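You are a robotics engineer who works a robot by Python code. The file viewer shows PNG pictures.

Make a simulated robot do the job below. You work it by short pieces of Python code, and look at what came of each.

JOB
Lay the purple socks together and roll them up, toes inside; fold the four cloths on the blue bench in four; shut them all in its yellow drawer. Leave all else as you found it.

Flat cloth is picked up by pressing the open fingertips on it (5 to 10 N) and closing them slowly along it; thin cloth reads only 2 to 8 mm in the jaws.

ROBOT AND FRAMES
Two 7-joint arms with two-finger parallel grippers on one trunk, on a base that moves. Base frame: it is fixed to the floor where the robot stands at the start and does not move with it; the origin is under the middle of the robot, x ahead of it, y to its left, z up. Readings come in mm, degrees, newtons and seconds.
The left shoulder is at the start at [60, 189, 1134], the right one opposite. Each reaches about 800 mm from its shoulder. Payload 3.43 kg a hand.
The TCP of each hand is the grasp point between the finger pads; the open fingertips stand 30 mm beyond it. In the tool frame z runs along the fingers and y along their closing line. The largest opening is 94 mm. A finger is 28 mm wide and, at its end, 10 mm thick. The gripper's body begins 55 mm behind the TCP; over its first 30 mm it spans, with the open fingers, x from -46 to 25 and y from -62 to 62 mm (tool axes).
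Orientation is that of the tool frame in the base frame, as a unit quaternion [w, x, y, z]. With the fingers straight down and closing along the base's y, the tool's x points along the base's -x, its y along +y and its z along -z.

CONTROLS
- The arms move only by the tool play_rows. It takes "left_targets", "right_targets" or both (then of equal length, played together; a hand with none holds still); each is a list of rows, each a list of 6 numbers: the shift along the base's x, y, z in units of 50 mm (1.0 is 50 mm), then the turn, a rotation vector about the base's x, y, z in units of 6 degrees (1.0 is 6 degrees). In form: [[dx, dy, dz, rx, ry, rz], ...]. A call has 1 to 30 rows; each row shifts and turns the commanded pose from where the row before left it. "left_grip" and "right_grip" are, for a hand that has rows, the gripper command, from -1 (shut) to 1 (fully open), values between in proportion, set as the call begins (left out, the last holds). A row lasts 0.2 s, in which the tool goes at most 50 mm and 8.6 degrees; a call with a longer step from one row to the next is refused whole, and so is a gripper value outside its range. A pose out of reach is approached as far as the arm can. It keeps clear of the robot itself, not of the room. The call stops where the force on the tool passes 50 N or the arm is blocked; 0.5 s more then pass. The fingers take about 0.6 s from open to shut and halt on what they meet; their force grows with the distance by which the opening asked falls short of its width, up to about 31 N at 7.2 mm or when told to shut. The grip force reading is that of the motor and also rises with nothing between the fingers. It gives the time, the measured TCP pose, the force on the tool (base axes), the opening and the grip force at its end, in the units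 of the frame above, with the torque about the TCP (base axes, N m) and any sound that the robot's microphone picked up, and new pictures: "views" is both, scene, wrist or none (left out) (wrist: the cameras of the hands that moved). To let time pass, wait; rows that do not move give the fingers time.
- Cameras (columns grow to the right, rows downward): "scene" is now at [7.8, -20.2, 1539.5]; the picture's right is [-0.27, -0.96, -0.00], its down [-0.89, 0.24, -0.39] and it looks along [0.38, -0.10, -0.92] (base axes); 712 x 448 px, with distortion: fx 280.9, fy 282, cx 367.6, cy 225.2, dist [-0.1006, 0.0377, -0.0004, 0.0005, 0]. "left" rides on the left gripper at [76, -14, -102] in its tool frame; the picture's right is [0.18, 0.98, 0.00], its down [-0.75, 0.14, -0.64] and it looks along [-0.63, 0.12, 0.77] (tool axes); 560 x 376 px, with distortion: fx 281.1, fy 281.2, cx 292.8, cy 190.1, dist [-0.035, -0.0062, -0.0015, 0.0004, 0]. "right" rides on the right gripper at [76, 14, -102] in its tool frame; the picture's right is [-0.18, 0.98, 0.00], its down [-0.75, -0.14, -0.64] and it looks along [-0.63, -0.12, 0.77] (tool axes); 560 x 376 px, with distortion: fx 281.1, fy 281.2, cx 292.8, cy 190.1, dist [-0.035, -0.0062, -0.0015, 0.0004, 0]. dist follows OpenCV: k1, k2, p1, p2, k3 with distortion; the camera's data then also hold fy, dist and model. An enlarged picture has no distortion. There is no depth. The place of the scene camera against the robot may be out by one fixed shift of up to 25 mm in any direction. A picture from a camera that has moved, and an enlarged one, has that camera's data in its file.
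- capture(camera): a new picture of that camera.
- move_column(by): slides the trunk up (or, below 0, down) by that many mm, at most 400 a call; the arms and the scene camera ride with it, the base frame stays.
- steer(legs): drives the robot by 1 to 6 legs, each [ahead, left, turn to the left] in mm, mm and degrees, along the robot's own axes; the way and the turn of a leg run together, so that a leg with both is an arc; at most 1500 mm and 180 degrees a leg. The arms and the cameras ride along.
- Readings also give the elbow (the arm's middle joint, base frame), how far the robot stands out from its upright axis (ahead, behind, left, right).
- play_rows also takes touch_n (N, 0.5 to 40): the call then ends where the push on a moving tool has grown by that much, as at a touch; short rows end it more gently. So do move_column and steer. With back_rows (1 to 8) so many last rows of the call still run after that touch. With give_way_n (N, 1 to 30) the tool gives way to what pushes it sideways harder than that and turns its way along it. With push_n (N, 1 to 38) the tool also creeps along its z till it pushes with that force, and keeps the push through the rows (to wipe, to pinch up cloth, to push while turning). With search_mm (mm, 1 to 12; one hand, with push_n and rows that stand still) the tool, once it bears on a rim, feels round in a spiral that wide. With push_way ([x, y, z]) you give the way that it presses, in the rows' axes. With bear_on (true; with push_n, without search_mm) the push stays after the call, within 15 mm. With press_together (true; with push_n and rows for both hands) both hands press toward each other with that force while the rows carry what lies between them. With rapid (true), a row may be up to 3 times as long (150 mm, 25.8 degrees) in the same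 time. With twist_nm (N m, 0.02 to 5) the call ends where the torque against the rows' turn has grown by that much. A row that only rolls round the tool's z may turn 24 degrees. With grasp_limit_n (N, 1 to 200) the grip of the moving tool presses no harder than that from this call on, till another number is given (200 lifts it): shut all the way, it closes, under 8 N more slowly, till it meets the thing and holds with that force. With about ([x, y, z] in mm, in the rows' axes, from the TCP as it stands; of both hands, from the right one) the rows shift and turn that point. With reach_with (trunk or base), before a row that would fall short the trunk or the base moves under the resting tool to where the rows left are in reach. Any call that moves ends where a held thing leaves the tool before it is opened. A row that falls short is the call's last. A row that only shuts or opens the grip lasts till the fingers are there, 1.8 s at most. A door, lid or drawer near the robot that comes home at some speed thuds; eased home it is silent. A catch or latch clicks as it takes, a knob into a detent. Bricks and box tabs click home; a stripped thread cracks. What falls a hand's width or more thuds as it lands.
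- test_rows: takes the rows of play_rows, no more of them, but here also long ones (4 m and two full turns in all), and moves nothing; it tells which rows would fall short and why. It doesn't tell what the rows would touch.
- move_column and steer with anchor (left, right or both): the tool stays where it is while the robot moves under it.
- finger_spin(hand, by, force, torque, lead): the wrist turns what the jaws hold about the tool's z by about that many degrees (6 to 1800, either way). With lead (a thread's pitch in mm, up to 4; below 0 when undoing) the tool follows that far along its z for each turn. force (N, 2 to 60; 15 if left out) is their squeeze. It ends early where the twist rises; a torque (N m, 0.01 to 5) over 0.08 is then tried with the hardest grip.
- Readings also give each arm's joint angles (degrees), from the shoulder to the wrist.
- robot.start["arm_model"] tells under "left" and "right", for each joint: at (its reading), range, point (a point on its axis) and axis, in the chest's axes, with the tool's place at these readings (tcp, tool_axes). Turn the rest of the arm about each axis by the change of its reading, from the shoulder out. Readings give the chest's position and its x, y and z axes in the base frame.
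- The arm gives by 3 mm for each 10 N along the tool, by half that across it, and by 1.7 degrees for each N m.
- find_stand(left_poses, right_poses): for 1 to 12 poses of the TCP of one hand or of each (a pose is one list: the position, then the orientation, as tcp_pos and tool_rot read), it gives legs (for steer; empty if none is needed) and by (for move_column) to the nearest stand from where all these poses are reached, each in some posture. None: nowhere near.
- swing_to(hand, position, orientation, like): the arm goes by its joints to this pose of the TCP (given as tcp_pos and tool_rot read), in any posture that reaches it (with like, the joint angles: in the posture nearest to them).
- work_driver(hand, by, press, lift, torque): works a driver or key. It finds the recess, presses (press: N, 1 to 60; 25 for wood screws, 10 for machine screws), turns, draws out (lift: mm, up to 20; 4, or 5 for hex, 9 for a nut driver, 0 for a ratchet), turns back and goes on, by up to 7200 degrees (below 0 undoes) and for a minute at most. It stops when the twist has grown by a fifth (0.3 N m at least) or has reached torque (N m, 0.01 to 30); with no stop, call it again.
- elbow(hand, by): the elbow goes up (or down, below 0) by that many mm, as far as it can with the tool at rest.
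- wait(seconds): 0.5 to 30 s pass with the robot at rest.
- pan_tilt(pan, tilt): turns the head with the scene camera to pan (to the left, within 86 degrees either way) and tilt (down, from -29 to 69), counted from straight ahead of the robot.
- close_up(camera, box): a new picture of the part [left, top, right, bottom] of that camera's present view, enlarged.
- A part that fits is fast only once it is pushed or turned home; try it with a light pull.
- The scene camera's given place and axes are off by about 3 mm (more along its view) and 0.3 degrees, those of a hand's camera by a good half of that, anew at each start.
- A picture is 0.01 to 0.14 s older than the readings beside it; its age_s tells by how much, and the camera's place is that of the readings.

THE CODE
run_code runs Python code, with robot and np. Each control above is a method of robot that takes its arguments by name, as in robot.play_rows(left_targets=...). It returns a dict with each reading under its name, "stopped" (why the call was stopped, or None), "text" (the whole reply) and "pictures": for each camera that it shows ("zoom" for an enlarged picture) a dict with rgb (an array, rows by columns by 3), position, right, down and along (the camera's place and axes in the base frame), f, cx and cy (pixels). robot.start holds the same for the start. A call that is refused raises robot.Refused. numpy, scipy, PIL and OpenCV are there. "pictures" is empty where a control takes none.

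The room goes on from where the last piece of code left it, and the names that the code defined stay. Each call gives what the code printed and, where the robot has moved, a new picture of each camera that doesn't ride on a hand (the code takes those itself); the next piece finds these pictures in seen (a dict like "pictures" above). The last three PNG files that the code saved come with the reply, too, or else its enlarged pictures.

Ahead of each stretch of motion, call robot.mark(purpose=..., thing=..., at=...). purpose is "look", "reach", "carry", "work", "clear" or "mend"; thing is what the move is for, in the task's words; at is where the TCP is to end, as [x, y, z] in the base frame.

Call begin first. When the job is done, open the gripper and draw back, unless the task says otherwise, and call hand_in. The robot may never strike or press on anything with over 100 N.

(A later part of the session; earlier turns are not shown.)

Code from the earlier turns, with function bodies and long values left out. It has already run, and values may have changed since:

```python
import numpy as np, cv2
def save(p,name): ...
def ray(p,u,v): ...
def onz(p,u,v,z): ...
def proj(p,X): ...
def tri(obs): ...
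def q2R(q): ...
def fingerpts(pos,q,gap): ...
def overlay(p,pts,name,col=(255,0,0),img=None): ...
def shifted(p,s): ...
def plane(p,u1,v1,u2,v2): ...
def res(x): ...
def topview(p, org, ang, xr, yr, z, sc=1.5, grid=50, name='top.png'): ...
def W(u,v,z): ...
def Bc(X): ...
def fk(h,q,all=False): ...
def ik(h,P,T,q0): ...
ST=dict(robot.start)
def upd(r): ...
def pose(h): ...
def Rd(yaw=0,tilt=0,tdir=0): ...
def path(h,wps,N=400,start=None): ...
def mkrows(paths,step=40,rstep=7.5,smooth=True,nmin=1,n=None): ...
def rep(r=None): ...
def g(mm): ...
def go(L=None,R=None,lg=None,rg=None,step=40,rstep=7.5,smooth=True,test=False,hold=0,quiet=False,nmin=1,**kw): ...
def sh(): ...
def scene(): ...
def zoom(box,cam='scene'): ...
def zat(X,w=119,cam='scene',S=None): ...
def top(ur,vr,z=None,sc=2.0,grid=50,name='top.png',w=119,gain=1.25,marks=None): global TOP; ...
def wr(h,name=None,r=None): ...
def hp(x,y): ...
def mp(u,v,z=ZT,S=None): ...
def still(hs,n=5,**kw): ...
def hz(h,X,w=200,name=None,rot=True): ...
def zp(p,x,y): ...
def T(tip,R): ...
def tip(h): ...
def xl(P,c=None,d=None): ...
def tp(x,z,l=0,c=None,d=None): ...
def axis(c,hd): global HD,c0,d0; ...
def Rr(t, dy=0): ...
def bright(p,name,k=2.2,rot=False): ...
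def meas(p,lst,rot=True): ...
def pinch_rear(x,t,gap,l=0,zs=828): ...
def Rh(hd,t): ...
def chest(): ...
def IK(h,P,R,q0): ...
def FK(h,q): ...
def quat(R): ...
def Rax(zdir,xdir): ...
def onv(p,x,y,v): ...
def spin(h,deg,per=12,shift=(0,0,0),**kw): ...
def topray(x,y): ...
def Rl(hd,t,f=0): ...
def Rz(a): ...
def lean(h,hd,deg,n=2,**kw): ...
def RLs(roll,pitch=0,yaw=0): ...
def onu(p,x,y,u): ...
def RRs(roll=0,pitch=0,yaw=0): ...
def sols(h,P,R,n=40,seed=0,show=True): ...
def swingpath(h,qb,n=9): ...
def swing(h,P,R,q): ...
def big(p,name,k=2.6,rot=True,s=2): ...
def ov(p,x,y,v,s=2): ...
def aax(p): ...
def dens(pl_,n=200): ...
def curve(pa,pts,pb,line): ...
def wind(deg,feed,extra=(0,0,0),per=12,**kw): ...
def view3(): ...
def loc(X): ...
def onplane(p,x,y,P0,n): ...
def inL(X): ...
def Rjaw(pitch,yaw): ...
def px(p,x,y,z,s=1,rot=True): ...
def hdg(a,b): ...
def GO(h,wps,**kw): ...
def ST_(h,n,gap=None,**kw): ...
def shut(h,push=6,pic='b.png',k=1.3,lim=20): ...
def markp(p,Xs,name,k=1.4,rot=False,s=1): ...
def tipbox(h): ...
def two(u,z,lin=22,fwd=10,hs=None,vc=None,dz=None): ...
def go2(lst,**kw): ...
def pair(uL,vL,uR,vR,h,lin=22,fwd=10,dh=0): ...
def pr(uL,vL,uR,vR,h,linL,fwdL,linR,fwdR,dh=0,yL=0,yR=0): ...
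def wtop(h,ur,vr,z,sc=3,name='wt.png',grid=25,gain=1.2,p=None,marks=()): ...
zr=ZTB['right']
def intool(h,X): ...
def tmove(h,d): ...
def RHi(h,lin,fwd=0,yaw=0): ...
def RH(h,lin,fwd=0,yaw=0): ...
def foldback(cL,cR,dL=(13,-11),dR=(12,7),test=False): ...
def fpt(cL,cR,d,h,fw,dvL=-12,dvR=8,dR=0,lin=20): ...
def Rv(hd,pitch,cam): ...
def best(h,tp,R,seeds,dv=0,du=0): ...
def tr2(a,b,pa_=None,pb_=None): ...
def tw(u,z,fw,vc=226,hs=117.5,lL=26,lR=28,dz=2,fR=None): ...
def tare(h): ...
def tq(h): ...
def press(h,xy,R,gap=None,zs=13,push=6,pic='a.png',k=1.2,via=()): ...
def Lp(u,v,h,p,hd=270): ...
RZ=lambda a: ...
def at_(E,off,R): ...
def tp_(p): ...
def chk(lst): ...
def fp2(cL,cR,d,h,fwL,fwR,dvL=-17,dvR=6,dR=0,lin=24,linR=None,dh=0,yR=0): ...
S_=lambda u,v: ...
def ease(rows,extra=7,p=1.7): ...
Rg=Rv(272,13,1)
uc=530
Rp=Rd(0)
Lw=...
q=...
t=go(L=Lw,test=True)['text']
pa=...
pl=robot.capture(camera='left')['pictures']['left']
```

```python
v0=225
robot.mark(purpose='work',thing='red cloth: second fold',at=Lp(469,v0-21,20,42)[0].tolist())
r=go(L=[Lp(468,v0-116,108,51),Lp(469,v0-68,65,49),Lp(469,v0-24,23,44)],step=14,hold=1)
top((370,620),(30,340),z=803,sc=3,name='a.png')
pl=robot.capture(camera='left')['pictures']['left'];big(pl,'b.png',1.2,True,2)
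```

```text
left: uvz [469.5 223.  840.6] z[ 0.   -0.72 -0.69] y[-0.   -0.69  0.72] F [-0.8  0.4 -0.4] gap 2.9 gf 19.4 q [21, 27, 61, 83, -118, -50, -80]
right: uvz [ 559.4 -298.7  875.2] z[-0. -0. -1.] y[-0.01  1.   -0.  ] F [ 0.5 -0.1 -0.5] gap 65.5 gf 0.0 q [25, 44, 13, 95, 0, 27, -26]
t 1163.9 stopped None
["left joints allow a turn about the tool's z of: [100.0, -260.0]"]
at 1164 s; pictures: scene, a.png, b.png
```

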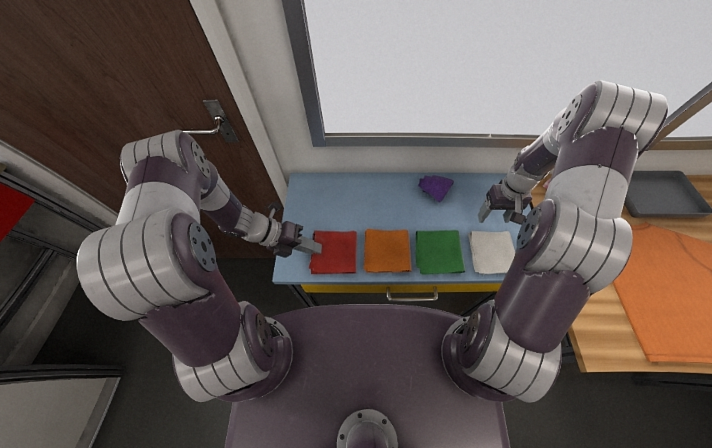

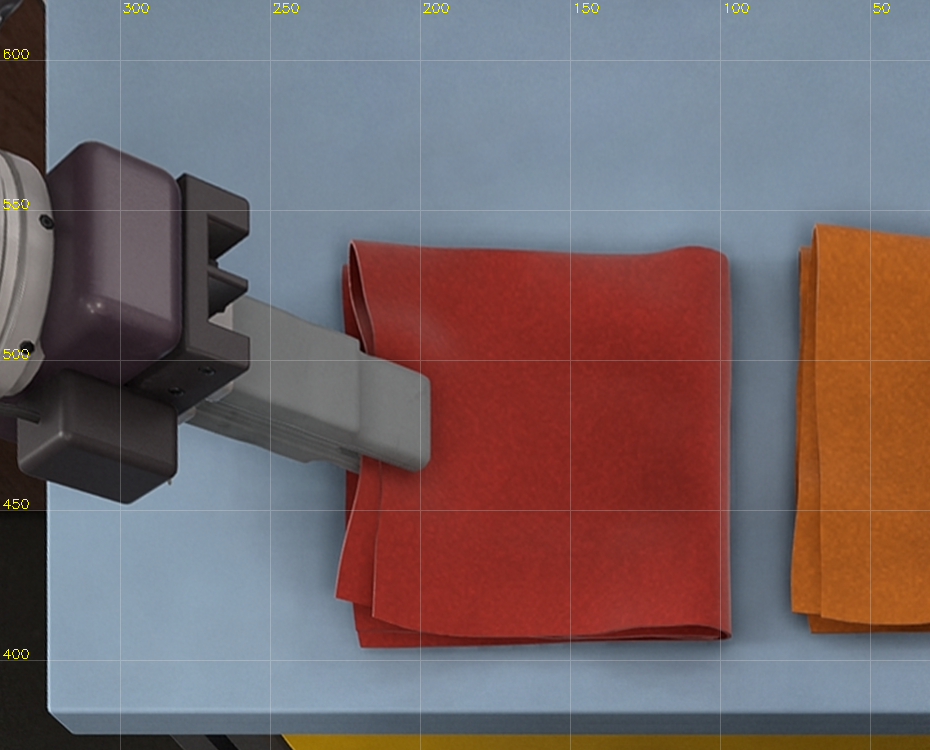

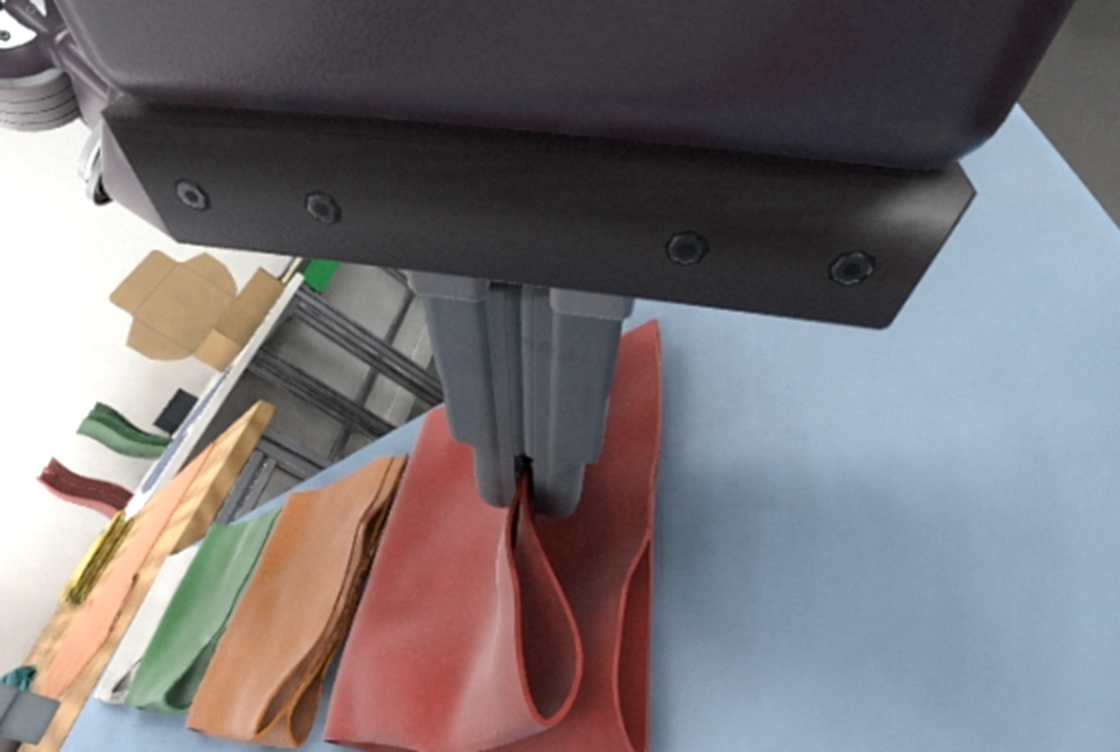

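```python
r=go(L=[Lp(468,v0-21,19,42)],step=5,quiet=True)
robot.mark(purpose='clear',thing='red cloth',at=Lp(468,v0+65,65,46)[0].tolist())
r=go(L=[Lp(468,v0-19,23,42)],lg=20,step=2,quiet=True)
r=go(L=[Lp(468,v0+12,29,42),Lp(468,v0+65,65,46)],step=16)
top((330,760),(-400,300),z=803,sc=2,name='a.png')
pl=zat(W(470,160,803),w=360,cam='left');big(pl,'b.png',1.2,True,2)
pb=robot.capture(camera='right')['pictures']['right'];big(pb,'c.png',1.0,True,2)
for k_ in ST:
    if not k_.startswith(('left','right')) and k_ not in('text','pictures'): print(k_,ST[k_])
```

```text
left: uvz [467.8 311.6 884.1] z[-0.   -0.7  -0.72] y[-0.   -0.72  0.7 ] F [-0.7  0.1 -0.2] gap 19.8 gf 0.0 q [34, 24, 54, 84, -136, -56, -72]
right: uvz [ 559.4 -298.7  875.4] z[-0. -0. -1.] y[-0.01  1.   -0.  ] F [0.4 0.1 0.2] gap 65.5 gf 0.0 q [25, 44, 13, 95, 0, 28, -25]
t 1167.5 stopped None
["left joints allow a turn about the tool's z of: [110.0, -250.0]"]
stopped None
t 1167.5
trunk travel left (down, up) [-705.0, 285.0]
robot x, y, heading [139.2, 24.5, -20.6]
stands out [490.0, 250.0, 440.0, 420.0]
chest position [139.1, 22.9, 1132.2]
chest axes [[0.9348, -0.3552, -0.0017], [0.3552, 0.9348, 0.0001], [0.0016, -0.0007, 1.0]]
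head pan, tilt [0.0, 60.1]
arm_model {'left': {'at': [-35.47, 45.6, 20.39, 86.82, 0.28, 27.46, 35.46], 'range': [[-129.0, 129.0], [-18.0, 155.0], [-26.0, 95.0], [2.0, 147.0], [-164.0, 164.0], [-115.0, 55.0], [-172.0, 172.0]], 'point': [[58.7, 190.2, -99.8], [58.5, 190.4, 0.2], [150.8, 124.7, 111.5], [280.3, 32.4, 144.8], [337.7, -8.5, 83.8], [406.4, -57.5, -79.7], [406.2, -57.6, -149.7]], 'axis': [[-0.0013, 0.0013, 1.0], [0.5802, 0.8144, -0.0003], [0.5802, 0.8144, -0.0003], [0.5802, 0.8144, -0.0003], [-0.3734, 0.2664, 0.8886], [0.5767, 0.817, -0.0026], [0.0037, 0.0005, 1.0]], 'slides': [False, False, False, False, False, False, False], 'tcp': [405.7, -57.6, -284.7], 'tool_axes': [[-1.0, -0.0042, 0.0037], [-0.0042, 1.0, -0.0005], [-0.0037, -0.0005, -1.0]]}, 'right': {'at': [40.86, 18.98, 35.65, 126.43, -0.43, -1.6, -40.63], 'range': [[-129.0, 129.0], [-18.0, 155.0], [-26.0, 95.0], [2.0, 147.0], [-164.0, 164.0], [-115.0, 55.0], [-172.0, 172.0]], 'point': [[58.7, -187.4, -99.3], [58.5, -187.3, 0.7], [97.4, -220.9, 151.0], [210.4, -318.6, 214.9], [235.5, -340.4, 127.7], [233.2, -338.4, -56.2], [233.8, -338.9, -126.2]], 'axis': [[0.0013, -0.0013, -1.0], [0.6542, 0.7563, -0.0002], [0.6542, 0.7563, -0.0002], [0.6542, 0.7563, -0.0002], [-0.0127, 0.0107, -0.9999], [0.6486, 0.7612, 0.0], [0.0086, -0.0074, -0.9999]], 'slides': [False, False, False, False, False, False, False], 'tcp': [235.0, -339.9, -261.1], 'tool_axes': [[-1.0, -0.0034, -0.0086], [-0.0034, 1.0, -0.0074], [0.0086, -0.0074, -0.9999]]}}
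stopped in row 5 (right hand) the force on the tool changed by as much as was asked; the commanded pose now lies on the row's line, as far along as the tool got
stopped in row 4 (right hand) the force on the tool changed by as much as was asked; the commanded pose now lies on the row's line, as far along as the tool got
stopped in row 3 (right hand) the force on the tool changed by as much as was asked; the commanded pose now lies on the row's line, as far along as the tool got
stopped in row 6 (right hand) the force on the tool changed by as much as was asked; the commanded pose now lies on the row's line, as far along as the tool got
stopped in row 7 (right hand) the force on the tool changed by as much as was asked; the commanded pose now lies on the row's line, as far along as the tool got
stopped in row 8 (right hand) the force on the tool changed by as much as was asked; the commanded pose now lies on the row's line, as far along as the tool got
stopped in row 4 (left hand) the force on the tool changed by as much as was asked; the commanded pose now lies on the row's line, as far along as the tool got
stopped in row 6 (left hand) the force on the tool changed by as much as was asked; the commanded pose now lies on the row's line, as far along as the tool got
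at 1167 s; pictures: scene, a.png, b.png, c.png
```

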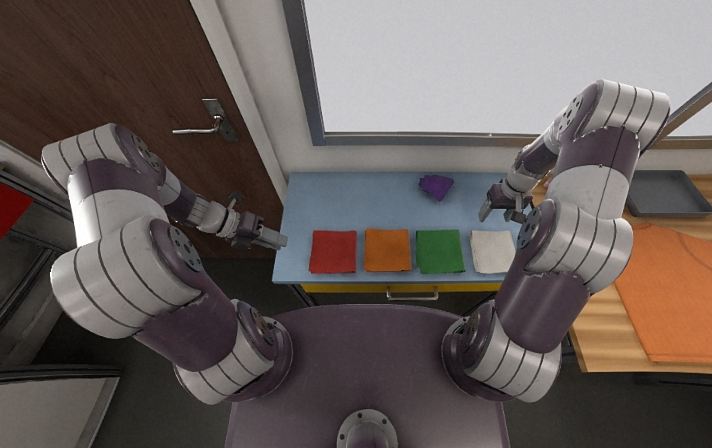

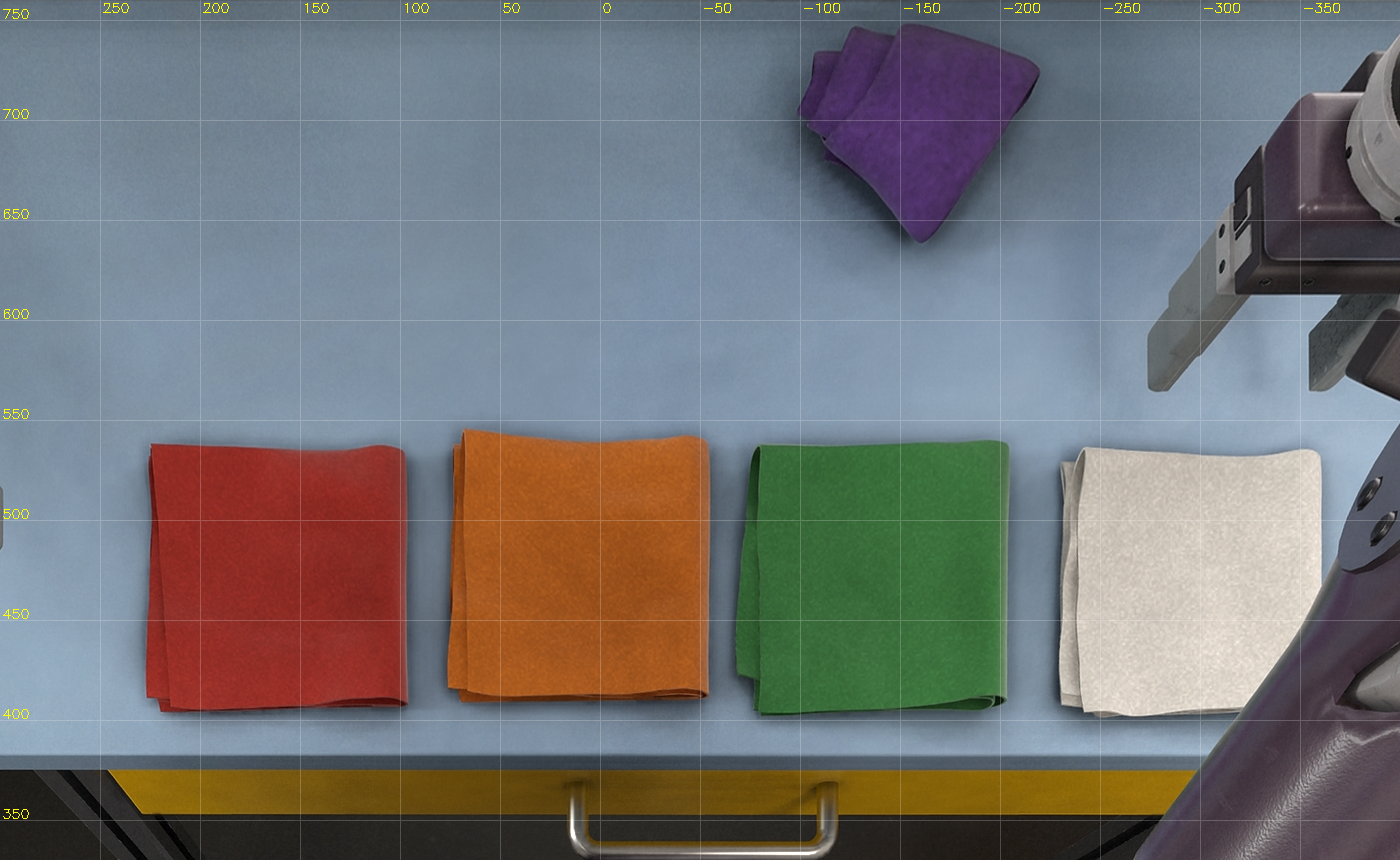

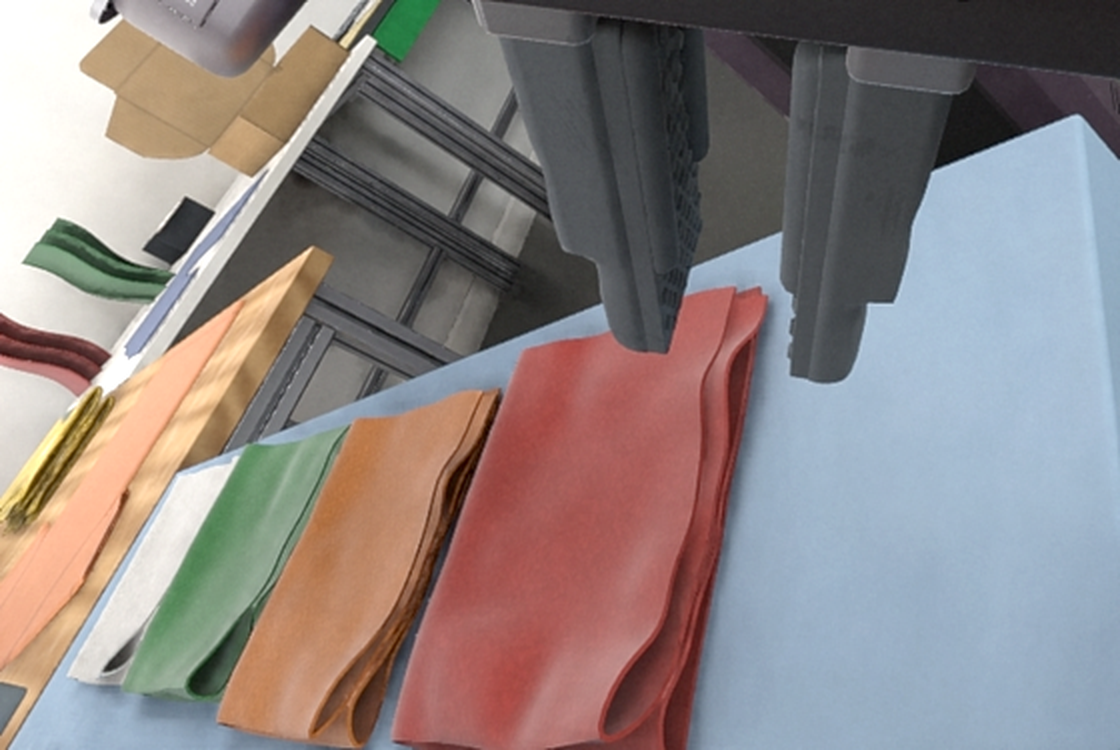

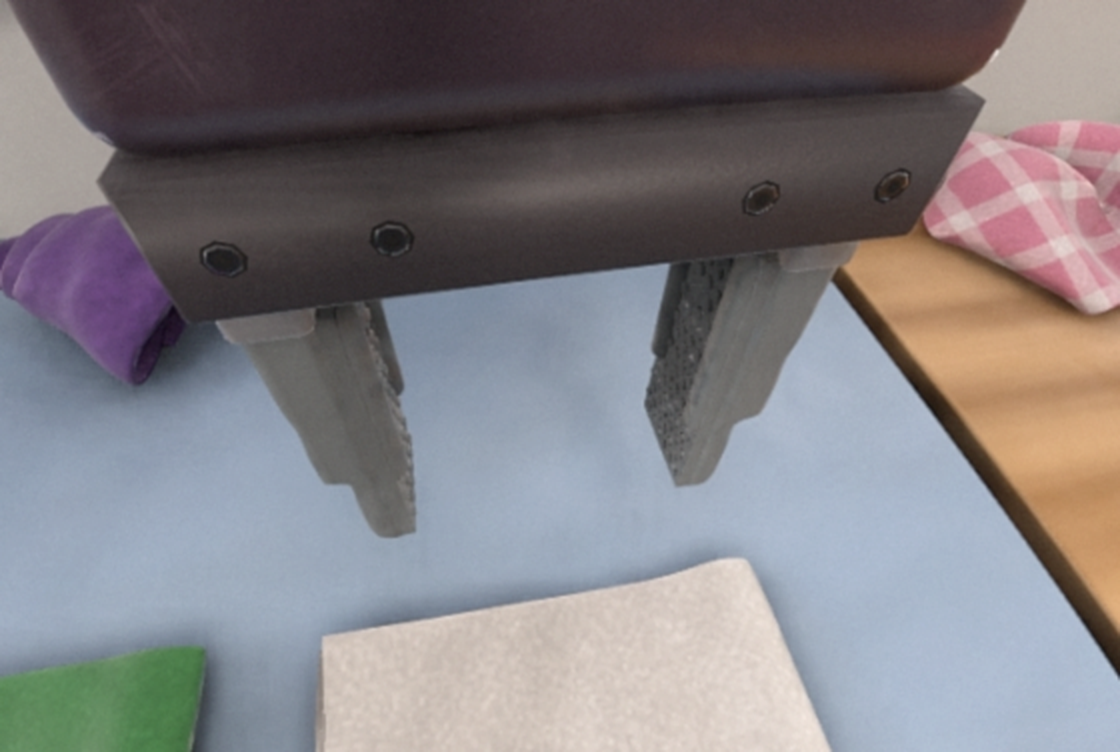

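```python
pl=robot.capture(camera='left')['pictures']['left'];big(pl,'b.png',1.4,True,2)
sL=[[-6,27,61,113,-31,-105,-105],[-6,27,61,113,-31,-105,75]]
for du,dv in[(-220,-120),(-290,-120),(-290,-60)]:
    print('base',120+du,70+dv)
    for nm,tp,p in[('red',(383,162,799),20),('orange',(383,10,799),20),('handle',(375,-62,712),28),('handle out',(95,-62,700),75),('lay red',(235,165,700),60),('lay orange',(235,15,700),60)]:
        print('  L',nm,best('left',tp,Rv(0,p,-1),sL[:1],dv,du),best('left',tp,Rv(0,p,1),sL[1:],dv,du))
```

```text
base -100 -50
  L red [([-7, 20, 95, 58, -164, 55, -95], 0, 72.7)] [([6, 51, 59, 90, -6, -90, -92], 25, 0.0)]
  L orange [([-31, 26, 95, 49, -144, 55, -97], 0, 40.4)] [([-33, 60, 41, 96, 31, -85, -81], 30, 0.0)]
  L handle [([-44, 54, 85, 31, -131, 55, -99], 0, 0.0)] [([-44, 76, 30, 83, 42, -69, -83], 46, 0.0)]
  L handle out [([-70, 16, 95, 69, -108, 15, -92], 0, 0.0)] [([-70, 58, 31, 116, 27, -32, -44], 31, 0.0)]
  L lay red [([-7, 22, 95, 75, -164, 41, -96], 0, 41.8)] [([9, 49, 58, 102, -5, -59, -95], 36, 0.0)]
  L lay orange [([-39, 22, 95, 67, -145, 33, -86], 0, 0.0)] [([-39, 58, 39, 109, 23, -53, -70], 38, 0.0)]
base -170 -50
  L red [([-6, 32, 95, 39, -164, 55, -97], 0, 48.7)] [([5, 55, 49, 84, -4, -78, -91], 37, 0.0)]
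  L orange [([-26, 37, 95, 32, -150, 55, -99], 0, 0.8)] [([-26, 62, 36, 88, 25, -75, -88], 39, 0.0)]
  L handle [([-36, 64, 62, 41, -139, 52, -100], 2, 0.0)] [([-36, 79, 24, 75, 37, -61, -91], 50, 0.0)]
  L handle out [([-55, 17, 95, 61, -98, 12, -118], 0, 0.0)] [([-55, 58, 27, 112, 26, -29, -60], 34, 0.0)]
  L lay red [([-2, 23, 95, 59, -164, 25, -103], 0, 34.1)] [([6, 50, 50, 96, -4, -46, -93], 44, 0.0)]
  L lay orange [([-29, 25, 95, 52, -142, 23, -100], 0, 0.0)] [([-29, 59, 34, 102, 21, -43, -80], 44, 0.0)]
base -170 10
  L red [([-11, 33, 95, 39, -164, 55, -95], 0, 20.4)] [([-8, 57, 44, 87, 8, -79, -89], 36, 0.0)]
  L orange [([-35, 43, 86, 33, -139, 55, -103], 0, 0.0)] [([-35, 65, 30, 85, 35, -70, -90], 44, 0.0)]
  L handle [([-43, 71, 51, 40, -127, 50, -106], 5, 0.0)] [([-43, 84, 18, 70, 47, -56, -97], 43, 0.0)]
  L handle out [([-61, 32, 75, 65, -85, 13, -124], 20, 0.0)] [([-61, 64, 15, 110, 41, -21, -68], 37, 0.0)]
  L lay red [([-11, 23, 95, 59, -164, 27, -94], 0, 9.7)] [([-9, 54, 44, 101, 6, -48, -86], 46, 0.0)]
  L lay orange [([-39, 29, 93, 43, -117, 21, -116], 1, 0.0)] [([-39, 62, 26, 101, 32, -37, -81], 46, 0.0)]
at 1167 s; pictures: b.png
```

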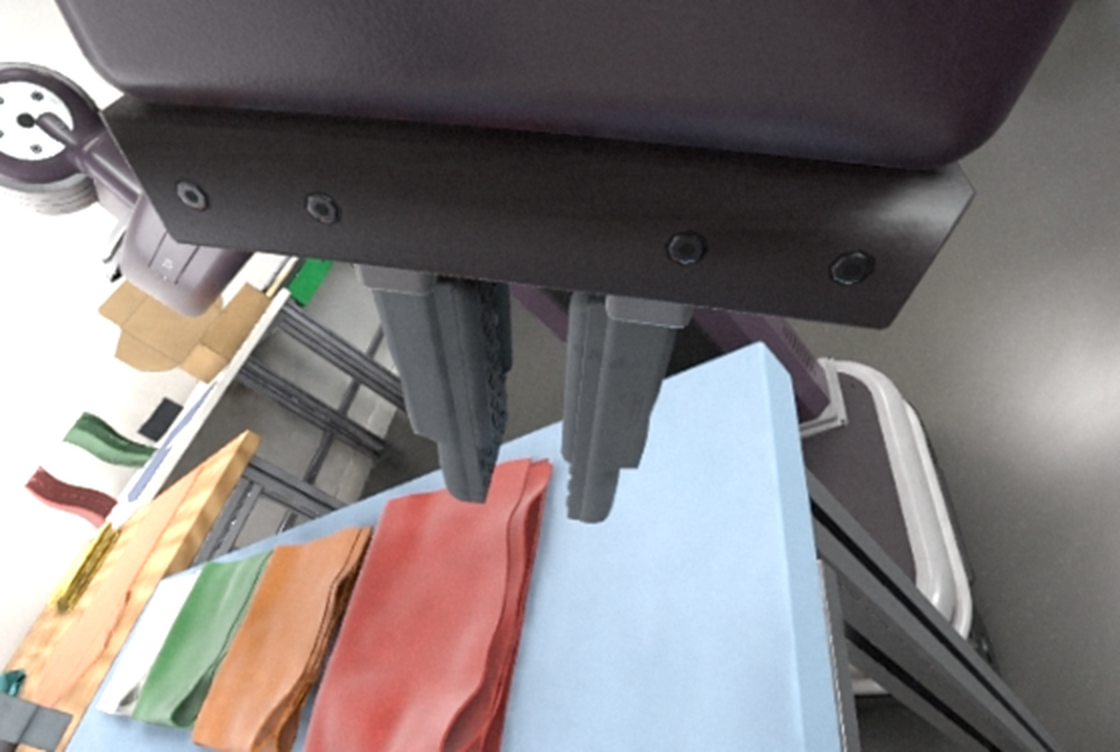

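```python
robot.mark(purpose='work',thing='white cloth: slide it to the front edge',at=T((503,-299,zr+2),Rp)[0].tolist())
GO('right',[T((557,-299,zr+9),Rp)],step=16,quiet=True);tare('right')
GO('right',[T((556,-299,zr-5),Rp)],step=5,touch_n=2.0,quiet=True);tq('right');zt=tip('right')[2];print(tip('right').round(1))
pb=zat(W(535,-299,805),w=300,cam='right');big(pb,'b.png',1.0,True,2)
GO('right',[T((552,-299,zt+1.2),Rp),T((520,-299,zt+1.2),Rp)],step=7)
pb=zat(W(500,-299,805),w=300,cam='right');big(pb,'c.png',1.0,True,2)
top((330,600),(-400,-150),z=799,sc=3,name='a.png');
```

```text
right tool F [-0.7  0.7  0.2] T [ 0.103  0.1   -0.001] load at x nan y nan
[ 556.4 -299.6  804. ]
left: uvz [467.8 311.5 883.9] z[-0.   -0.7  -0.72] y[-0.   -0.72  0.7 ] F [-0.6  0.1 -0.3] gap 19.8 gf 0.0 q [34, 24, 54, 84, -136, -56, -72]
right: uvz [ 520.3 -298.2  835.3] z[-0.01  0.01 -1.  ] y[-0.    1.    0.01] F [-0.1  0.4  0. ] gap 65.5 gf 0.1 q [28, 45, 18, 99, 1, 18, -29]
t 1171.4 stopped None
["right joints allow a turn about the tool's z of: [200.0, -140.0]"]
at 1171 s; pictures: scene, b.png, c.png, a.png
```

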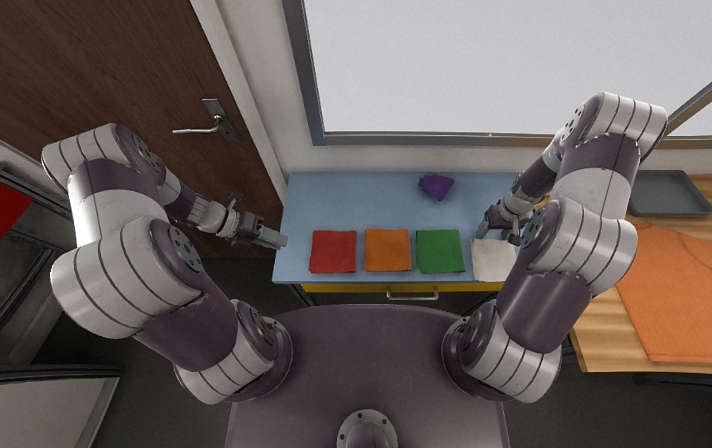

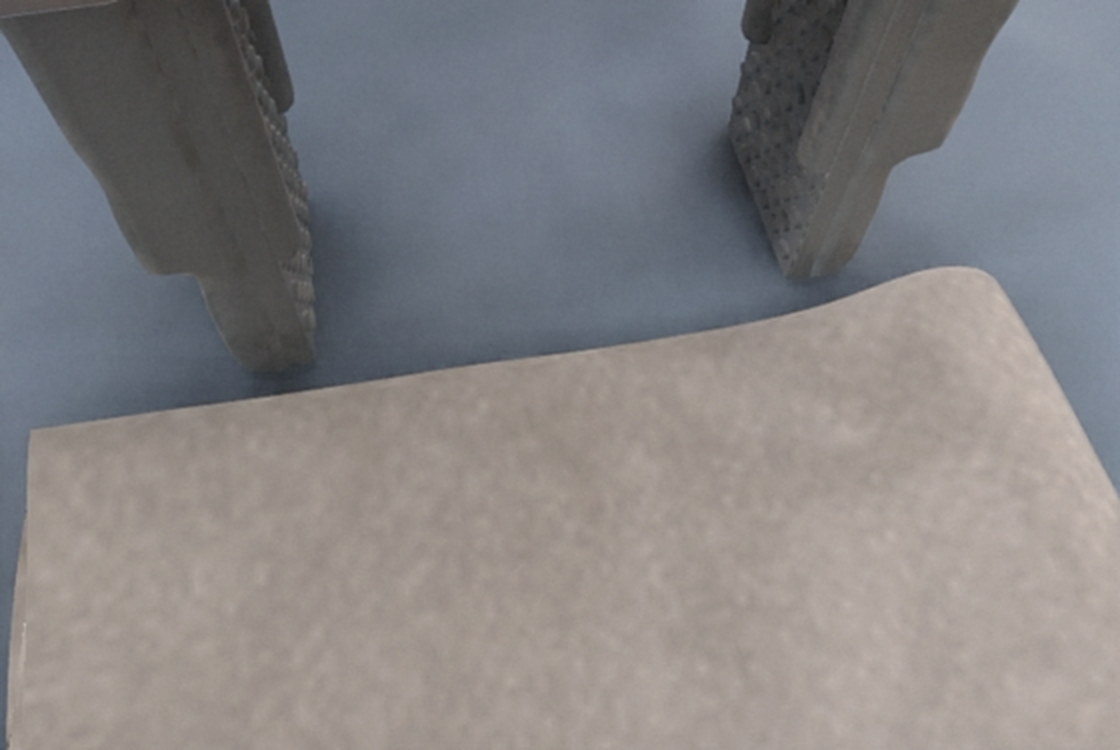

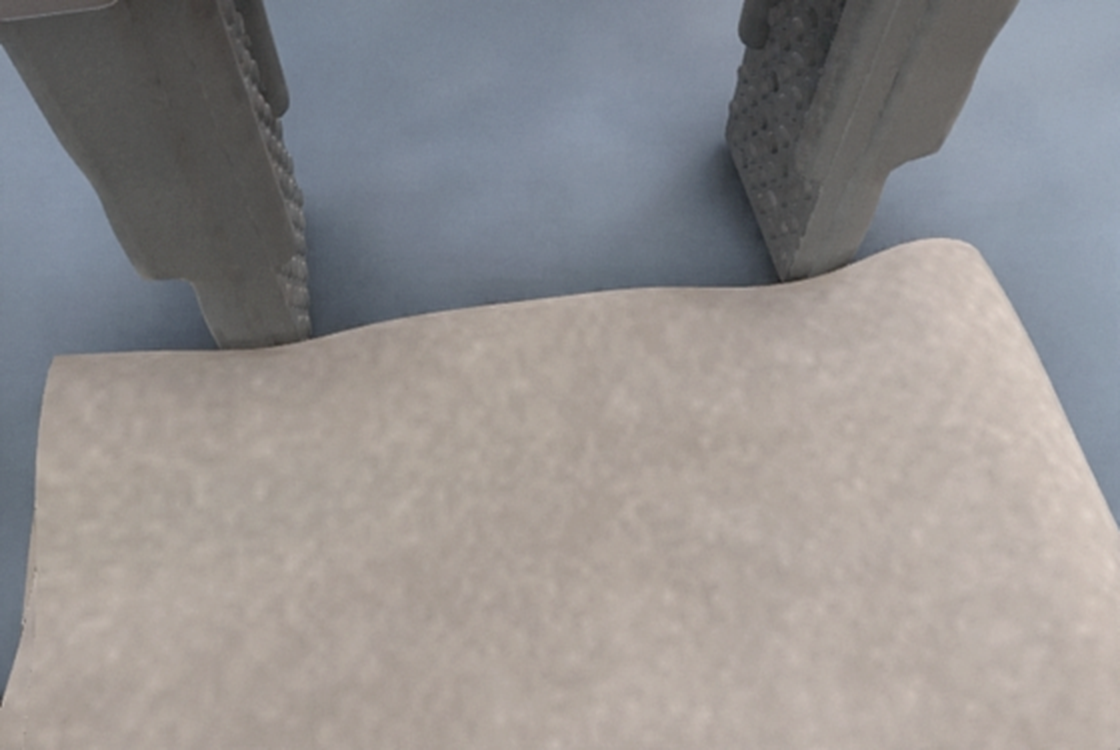

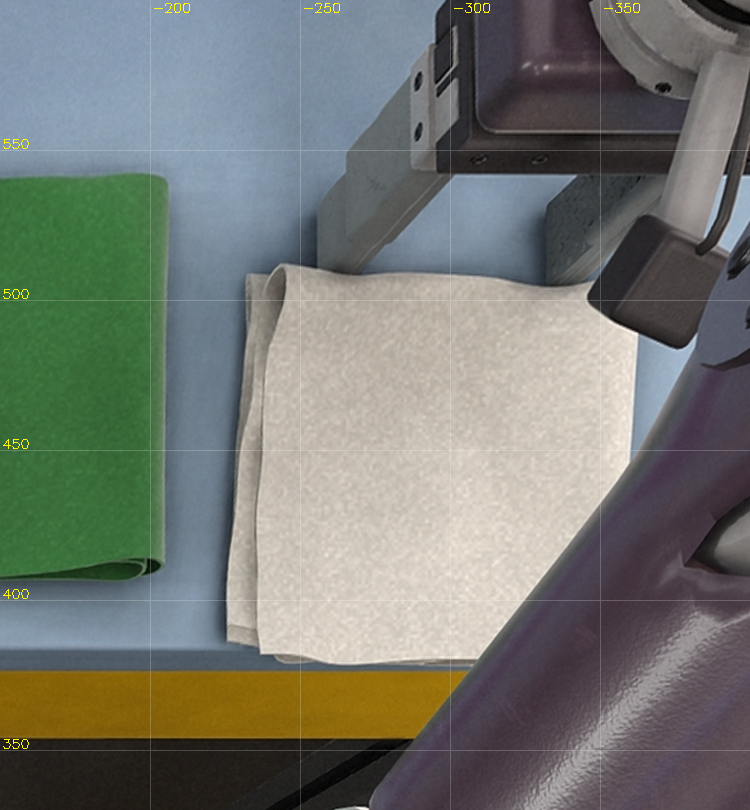

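```python
GO('right',[T((504,-299,zt+1.0),Rp)],step=7,quiet=True)
robot.mark(purpose='work',thing='green cloth: slide it to the front edge',at=T((506,-139,zt+1),Rp)[0].tolist())
GO('right',[T((514,-297,zt+10),Rp),T((545,-250,zt+26),Rp),T((559,-160,zt+24),Rp),T((559,-140,zt+9),Rp)],step=24,quiet=True);tare('right')
top((330,600),(-400,-30),z=799,sc=3,name='a.png')
pb=zat(W(500,-180,805),w=500,cam='right');big(pb,'b.png',1.0,True,2);rep()
```

```text
left: uvz [467.8 311.9 883.9] z[-0.   -0.7  -0.72] y[-0.   -0.72  0.7 ] F [-0.7  0.2 -0.3] gap 19.8 gf 0.0 q [34, 24, 54, 84, -136, -56, -72]
right: uvz [ 558.4 -139.5  841.9] z[ 0. -0. -1.] y[ 0.  1. -0.] F [-0.1  0.3 -0.2] gap 65.5 gf 0.1 q [3, 42, 19, 101, -1, 18, -2]
t 1175.2 stopped None
at 1175 s; pictures: scene, a.png, b.png
```

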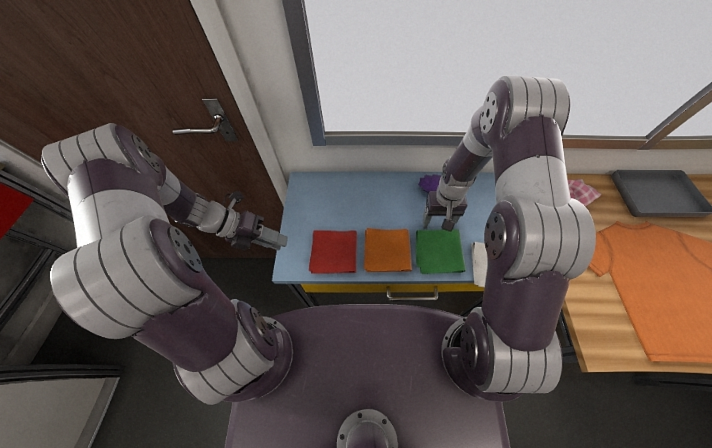

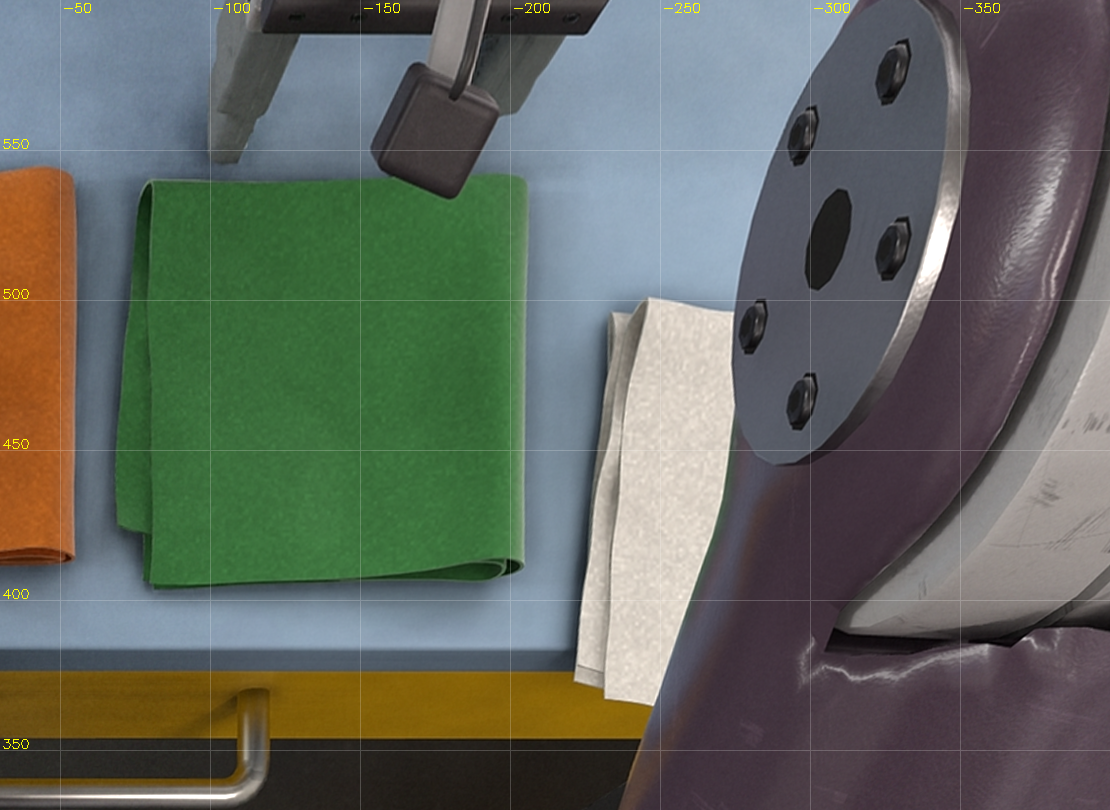

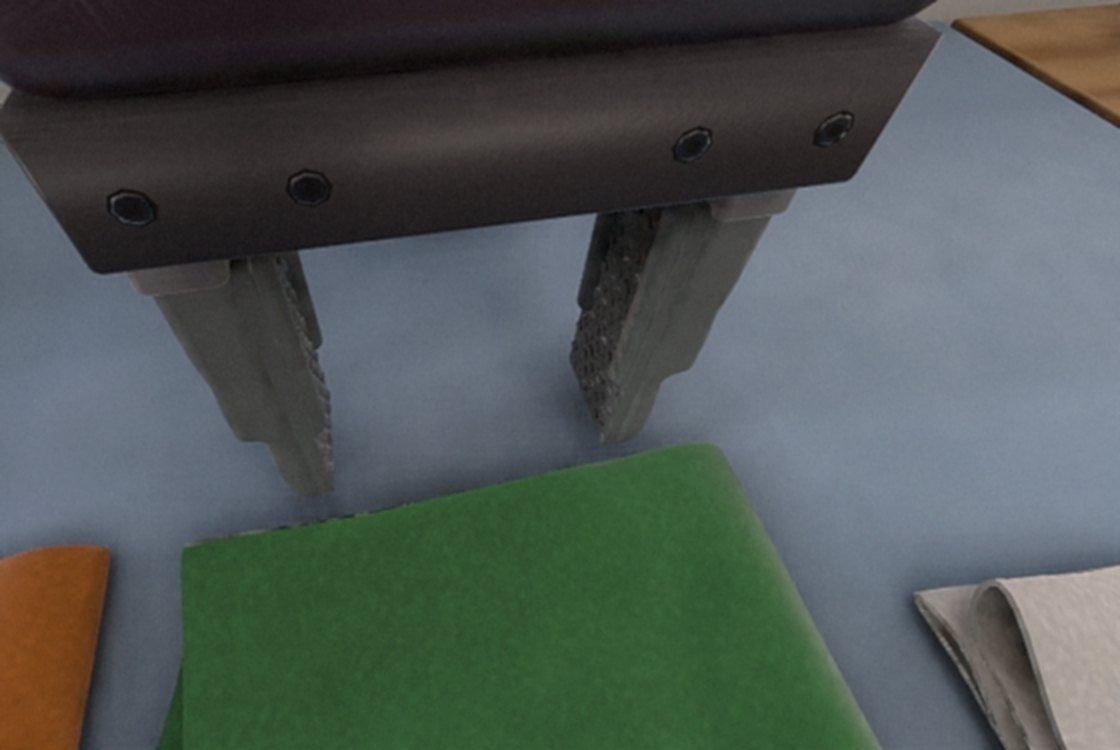

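```python
zp_=805.3
GO('right',[T((557,-139,zp_),Rp),T((548,-139,zp_),Rp),T((503,-139,zp_),Rp)],step=8)
top((330,600),(-260,110),z=799,sc=3,name='a.png')
robot.mark(purpose='work',thing='orange cloth: slide it to the front edge',at=T((500,9,zp_),Rp)[0].tolist())
GO('right',[T((513,-137,zr+10),Rp),T((547,-95,zr+26),Rp),T((562,-10,zr+24),Rp),T((561,9,zr+9),Rp)],step=24,quiet=True)
GO('right',[T((559,9,zp_),Rp),T((550,9,zp_),Rp),T((500,9,zp_),Rp)],step=8)
top((330,600),(-260,260),z=799,sc=2.5,name='b.png');
```

```text
left: uvz [467.8 312.  883.8] z[-0.   -0.7  -0.72] y[-0.   -0.72  0.7 ] F [-0.5  0.  -0.4] gap 19.8 gf 0.1 q [34, 24, 54, 84, -136, -56, -72]
right: uvz [ 503.5 -138.5  836.3] z[ 0.  0. -1.] y[-0.  1.  0.] F [0.3 0.6 0.1] gap 65.5 gf 0.1 q [4, 37, 25, 110, 2, 8, -6]
t 1177.1 stopped None
["right joints allow a turn about the tool's z of: [180.0, -160.0]"]
left: uvz [467.7 312.3 883.9] z[-0.   -0.7  -0.72] y[-0.   -0.72  0.7 ] F [-0.6  0.3 -0.2] gap 19.8 gf 0.0 q [34, 24, 54, 84, -136, -56, -72]
right: uvz [500.8   8.2 835.3] z[-0. -0. -1.] y[ 0.  1. -0.] F [0.  0.8 0. ] gap 65.5 gf 0.0 q [-22, 38, 24, 106, 0, 12, 22]
t 1182.3 stopped None
["right joints allow a turn about the tool's z of: [150.0, -190.0]"]
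at 1183 s; pictures: scene, a.png, b.png
```

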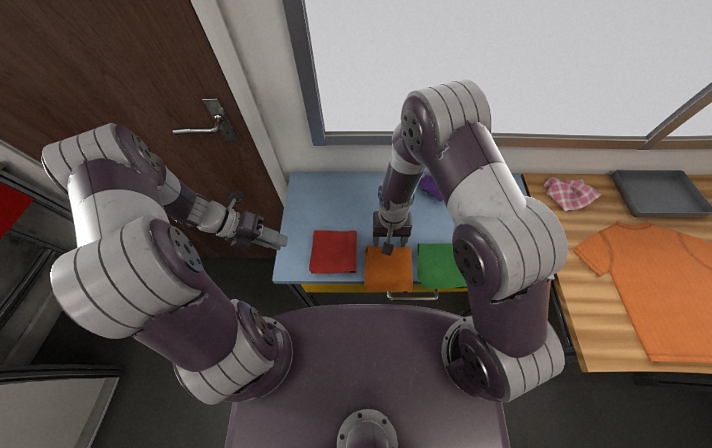

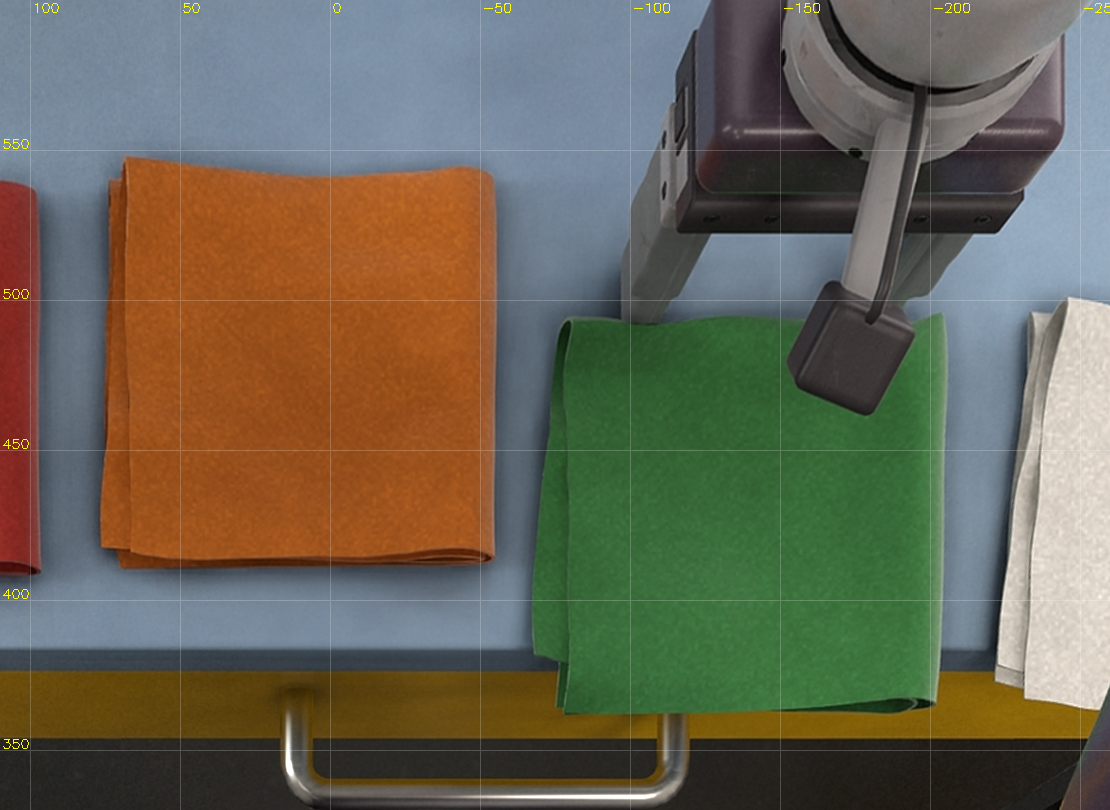

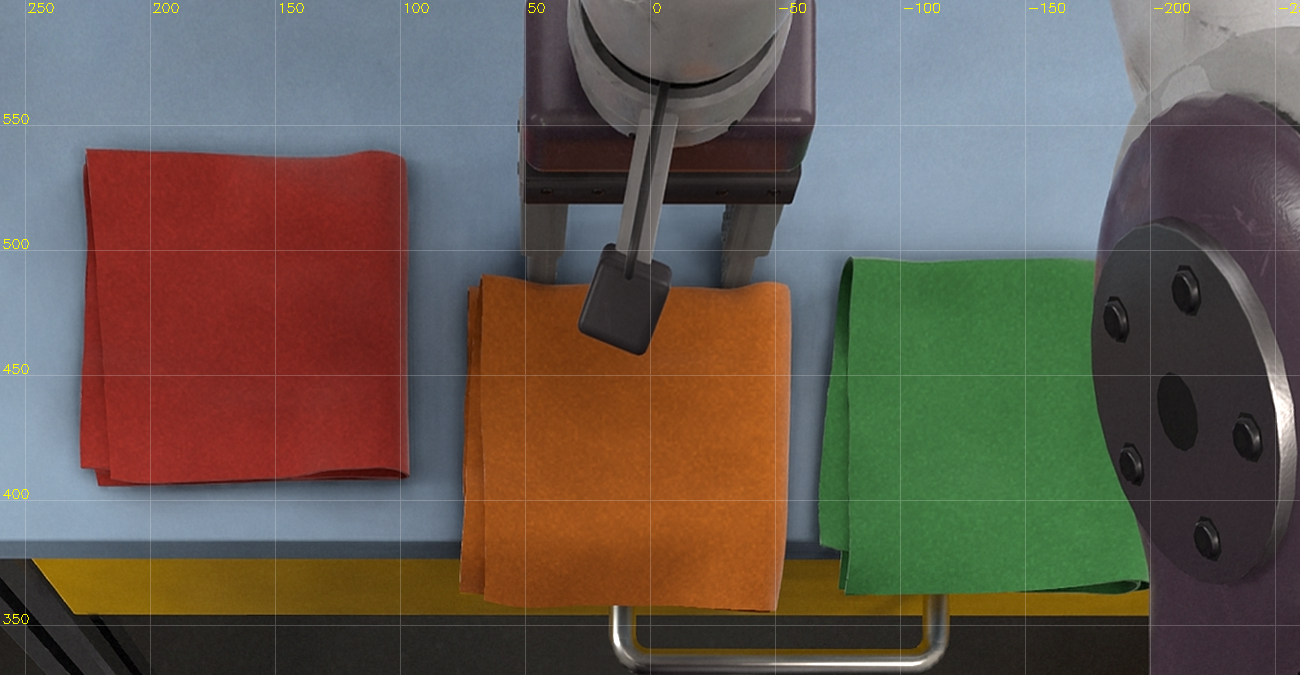

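```python
robot.mark(purpose='work',thing='red cloth: slide it to the front edge',at=T((504,160,zp_),Rp)[0].tolist())
GO('right',[T((510,11,zr+10),Rp),T((544,55,zr+26),Rp),T((558,140,zr+24),Rp),T((557,160,zr+9),Rp)],step=24,quiet=True)
GO('right',[T((555,160,zp_+0.3),Rp),T((547,160,zp_+0.3),Rp),T((504,160,zp_+0.3),Rp)],step=8)
top((330,600),(-100,300),z=799,sc=3,name='a.png')
top((600,790),(-260,-60),z=815,sc=5,name='b.png');
```

```text
left: uvz [467.7 312.3 883.9] z[-0.   -0.7  -0.72] y[-0.   -0.72  0.7 ] F [-0.5  0.1 -0.2] gap 19.8 gf 0.1 q [34, 24, 54, 84, -136, -56, -72]
right: uvz [504.2 159.1 836.2] z[ 0.  0. -1.] y[-0.01  1.    0.  ] F [0.3 0.  0. ] gap 65.5 gf 0.0 q [-40, 48, 18, 89, 0, 25, 40]
t 1186.5 stopped None
["right joints allow a turn about the tool's z of: [130.0, -210.0]"]
at 1187 s; pictures: scene, a.png, b.png
```

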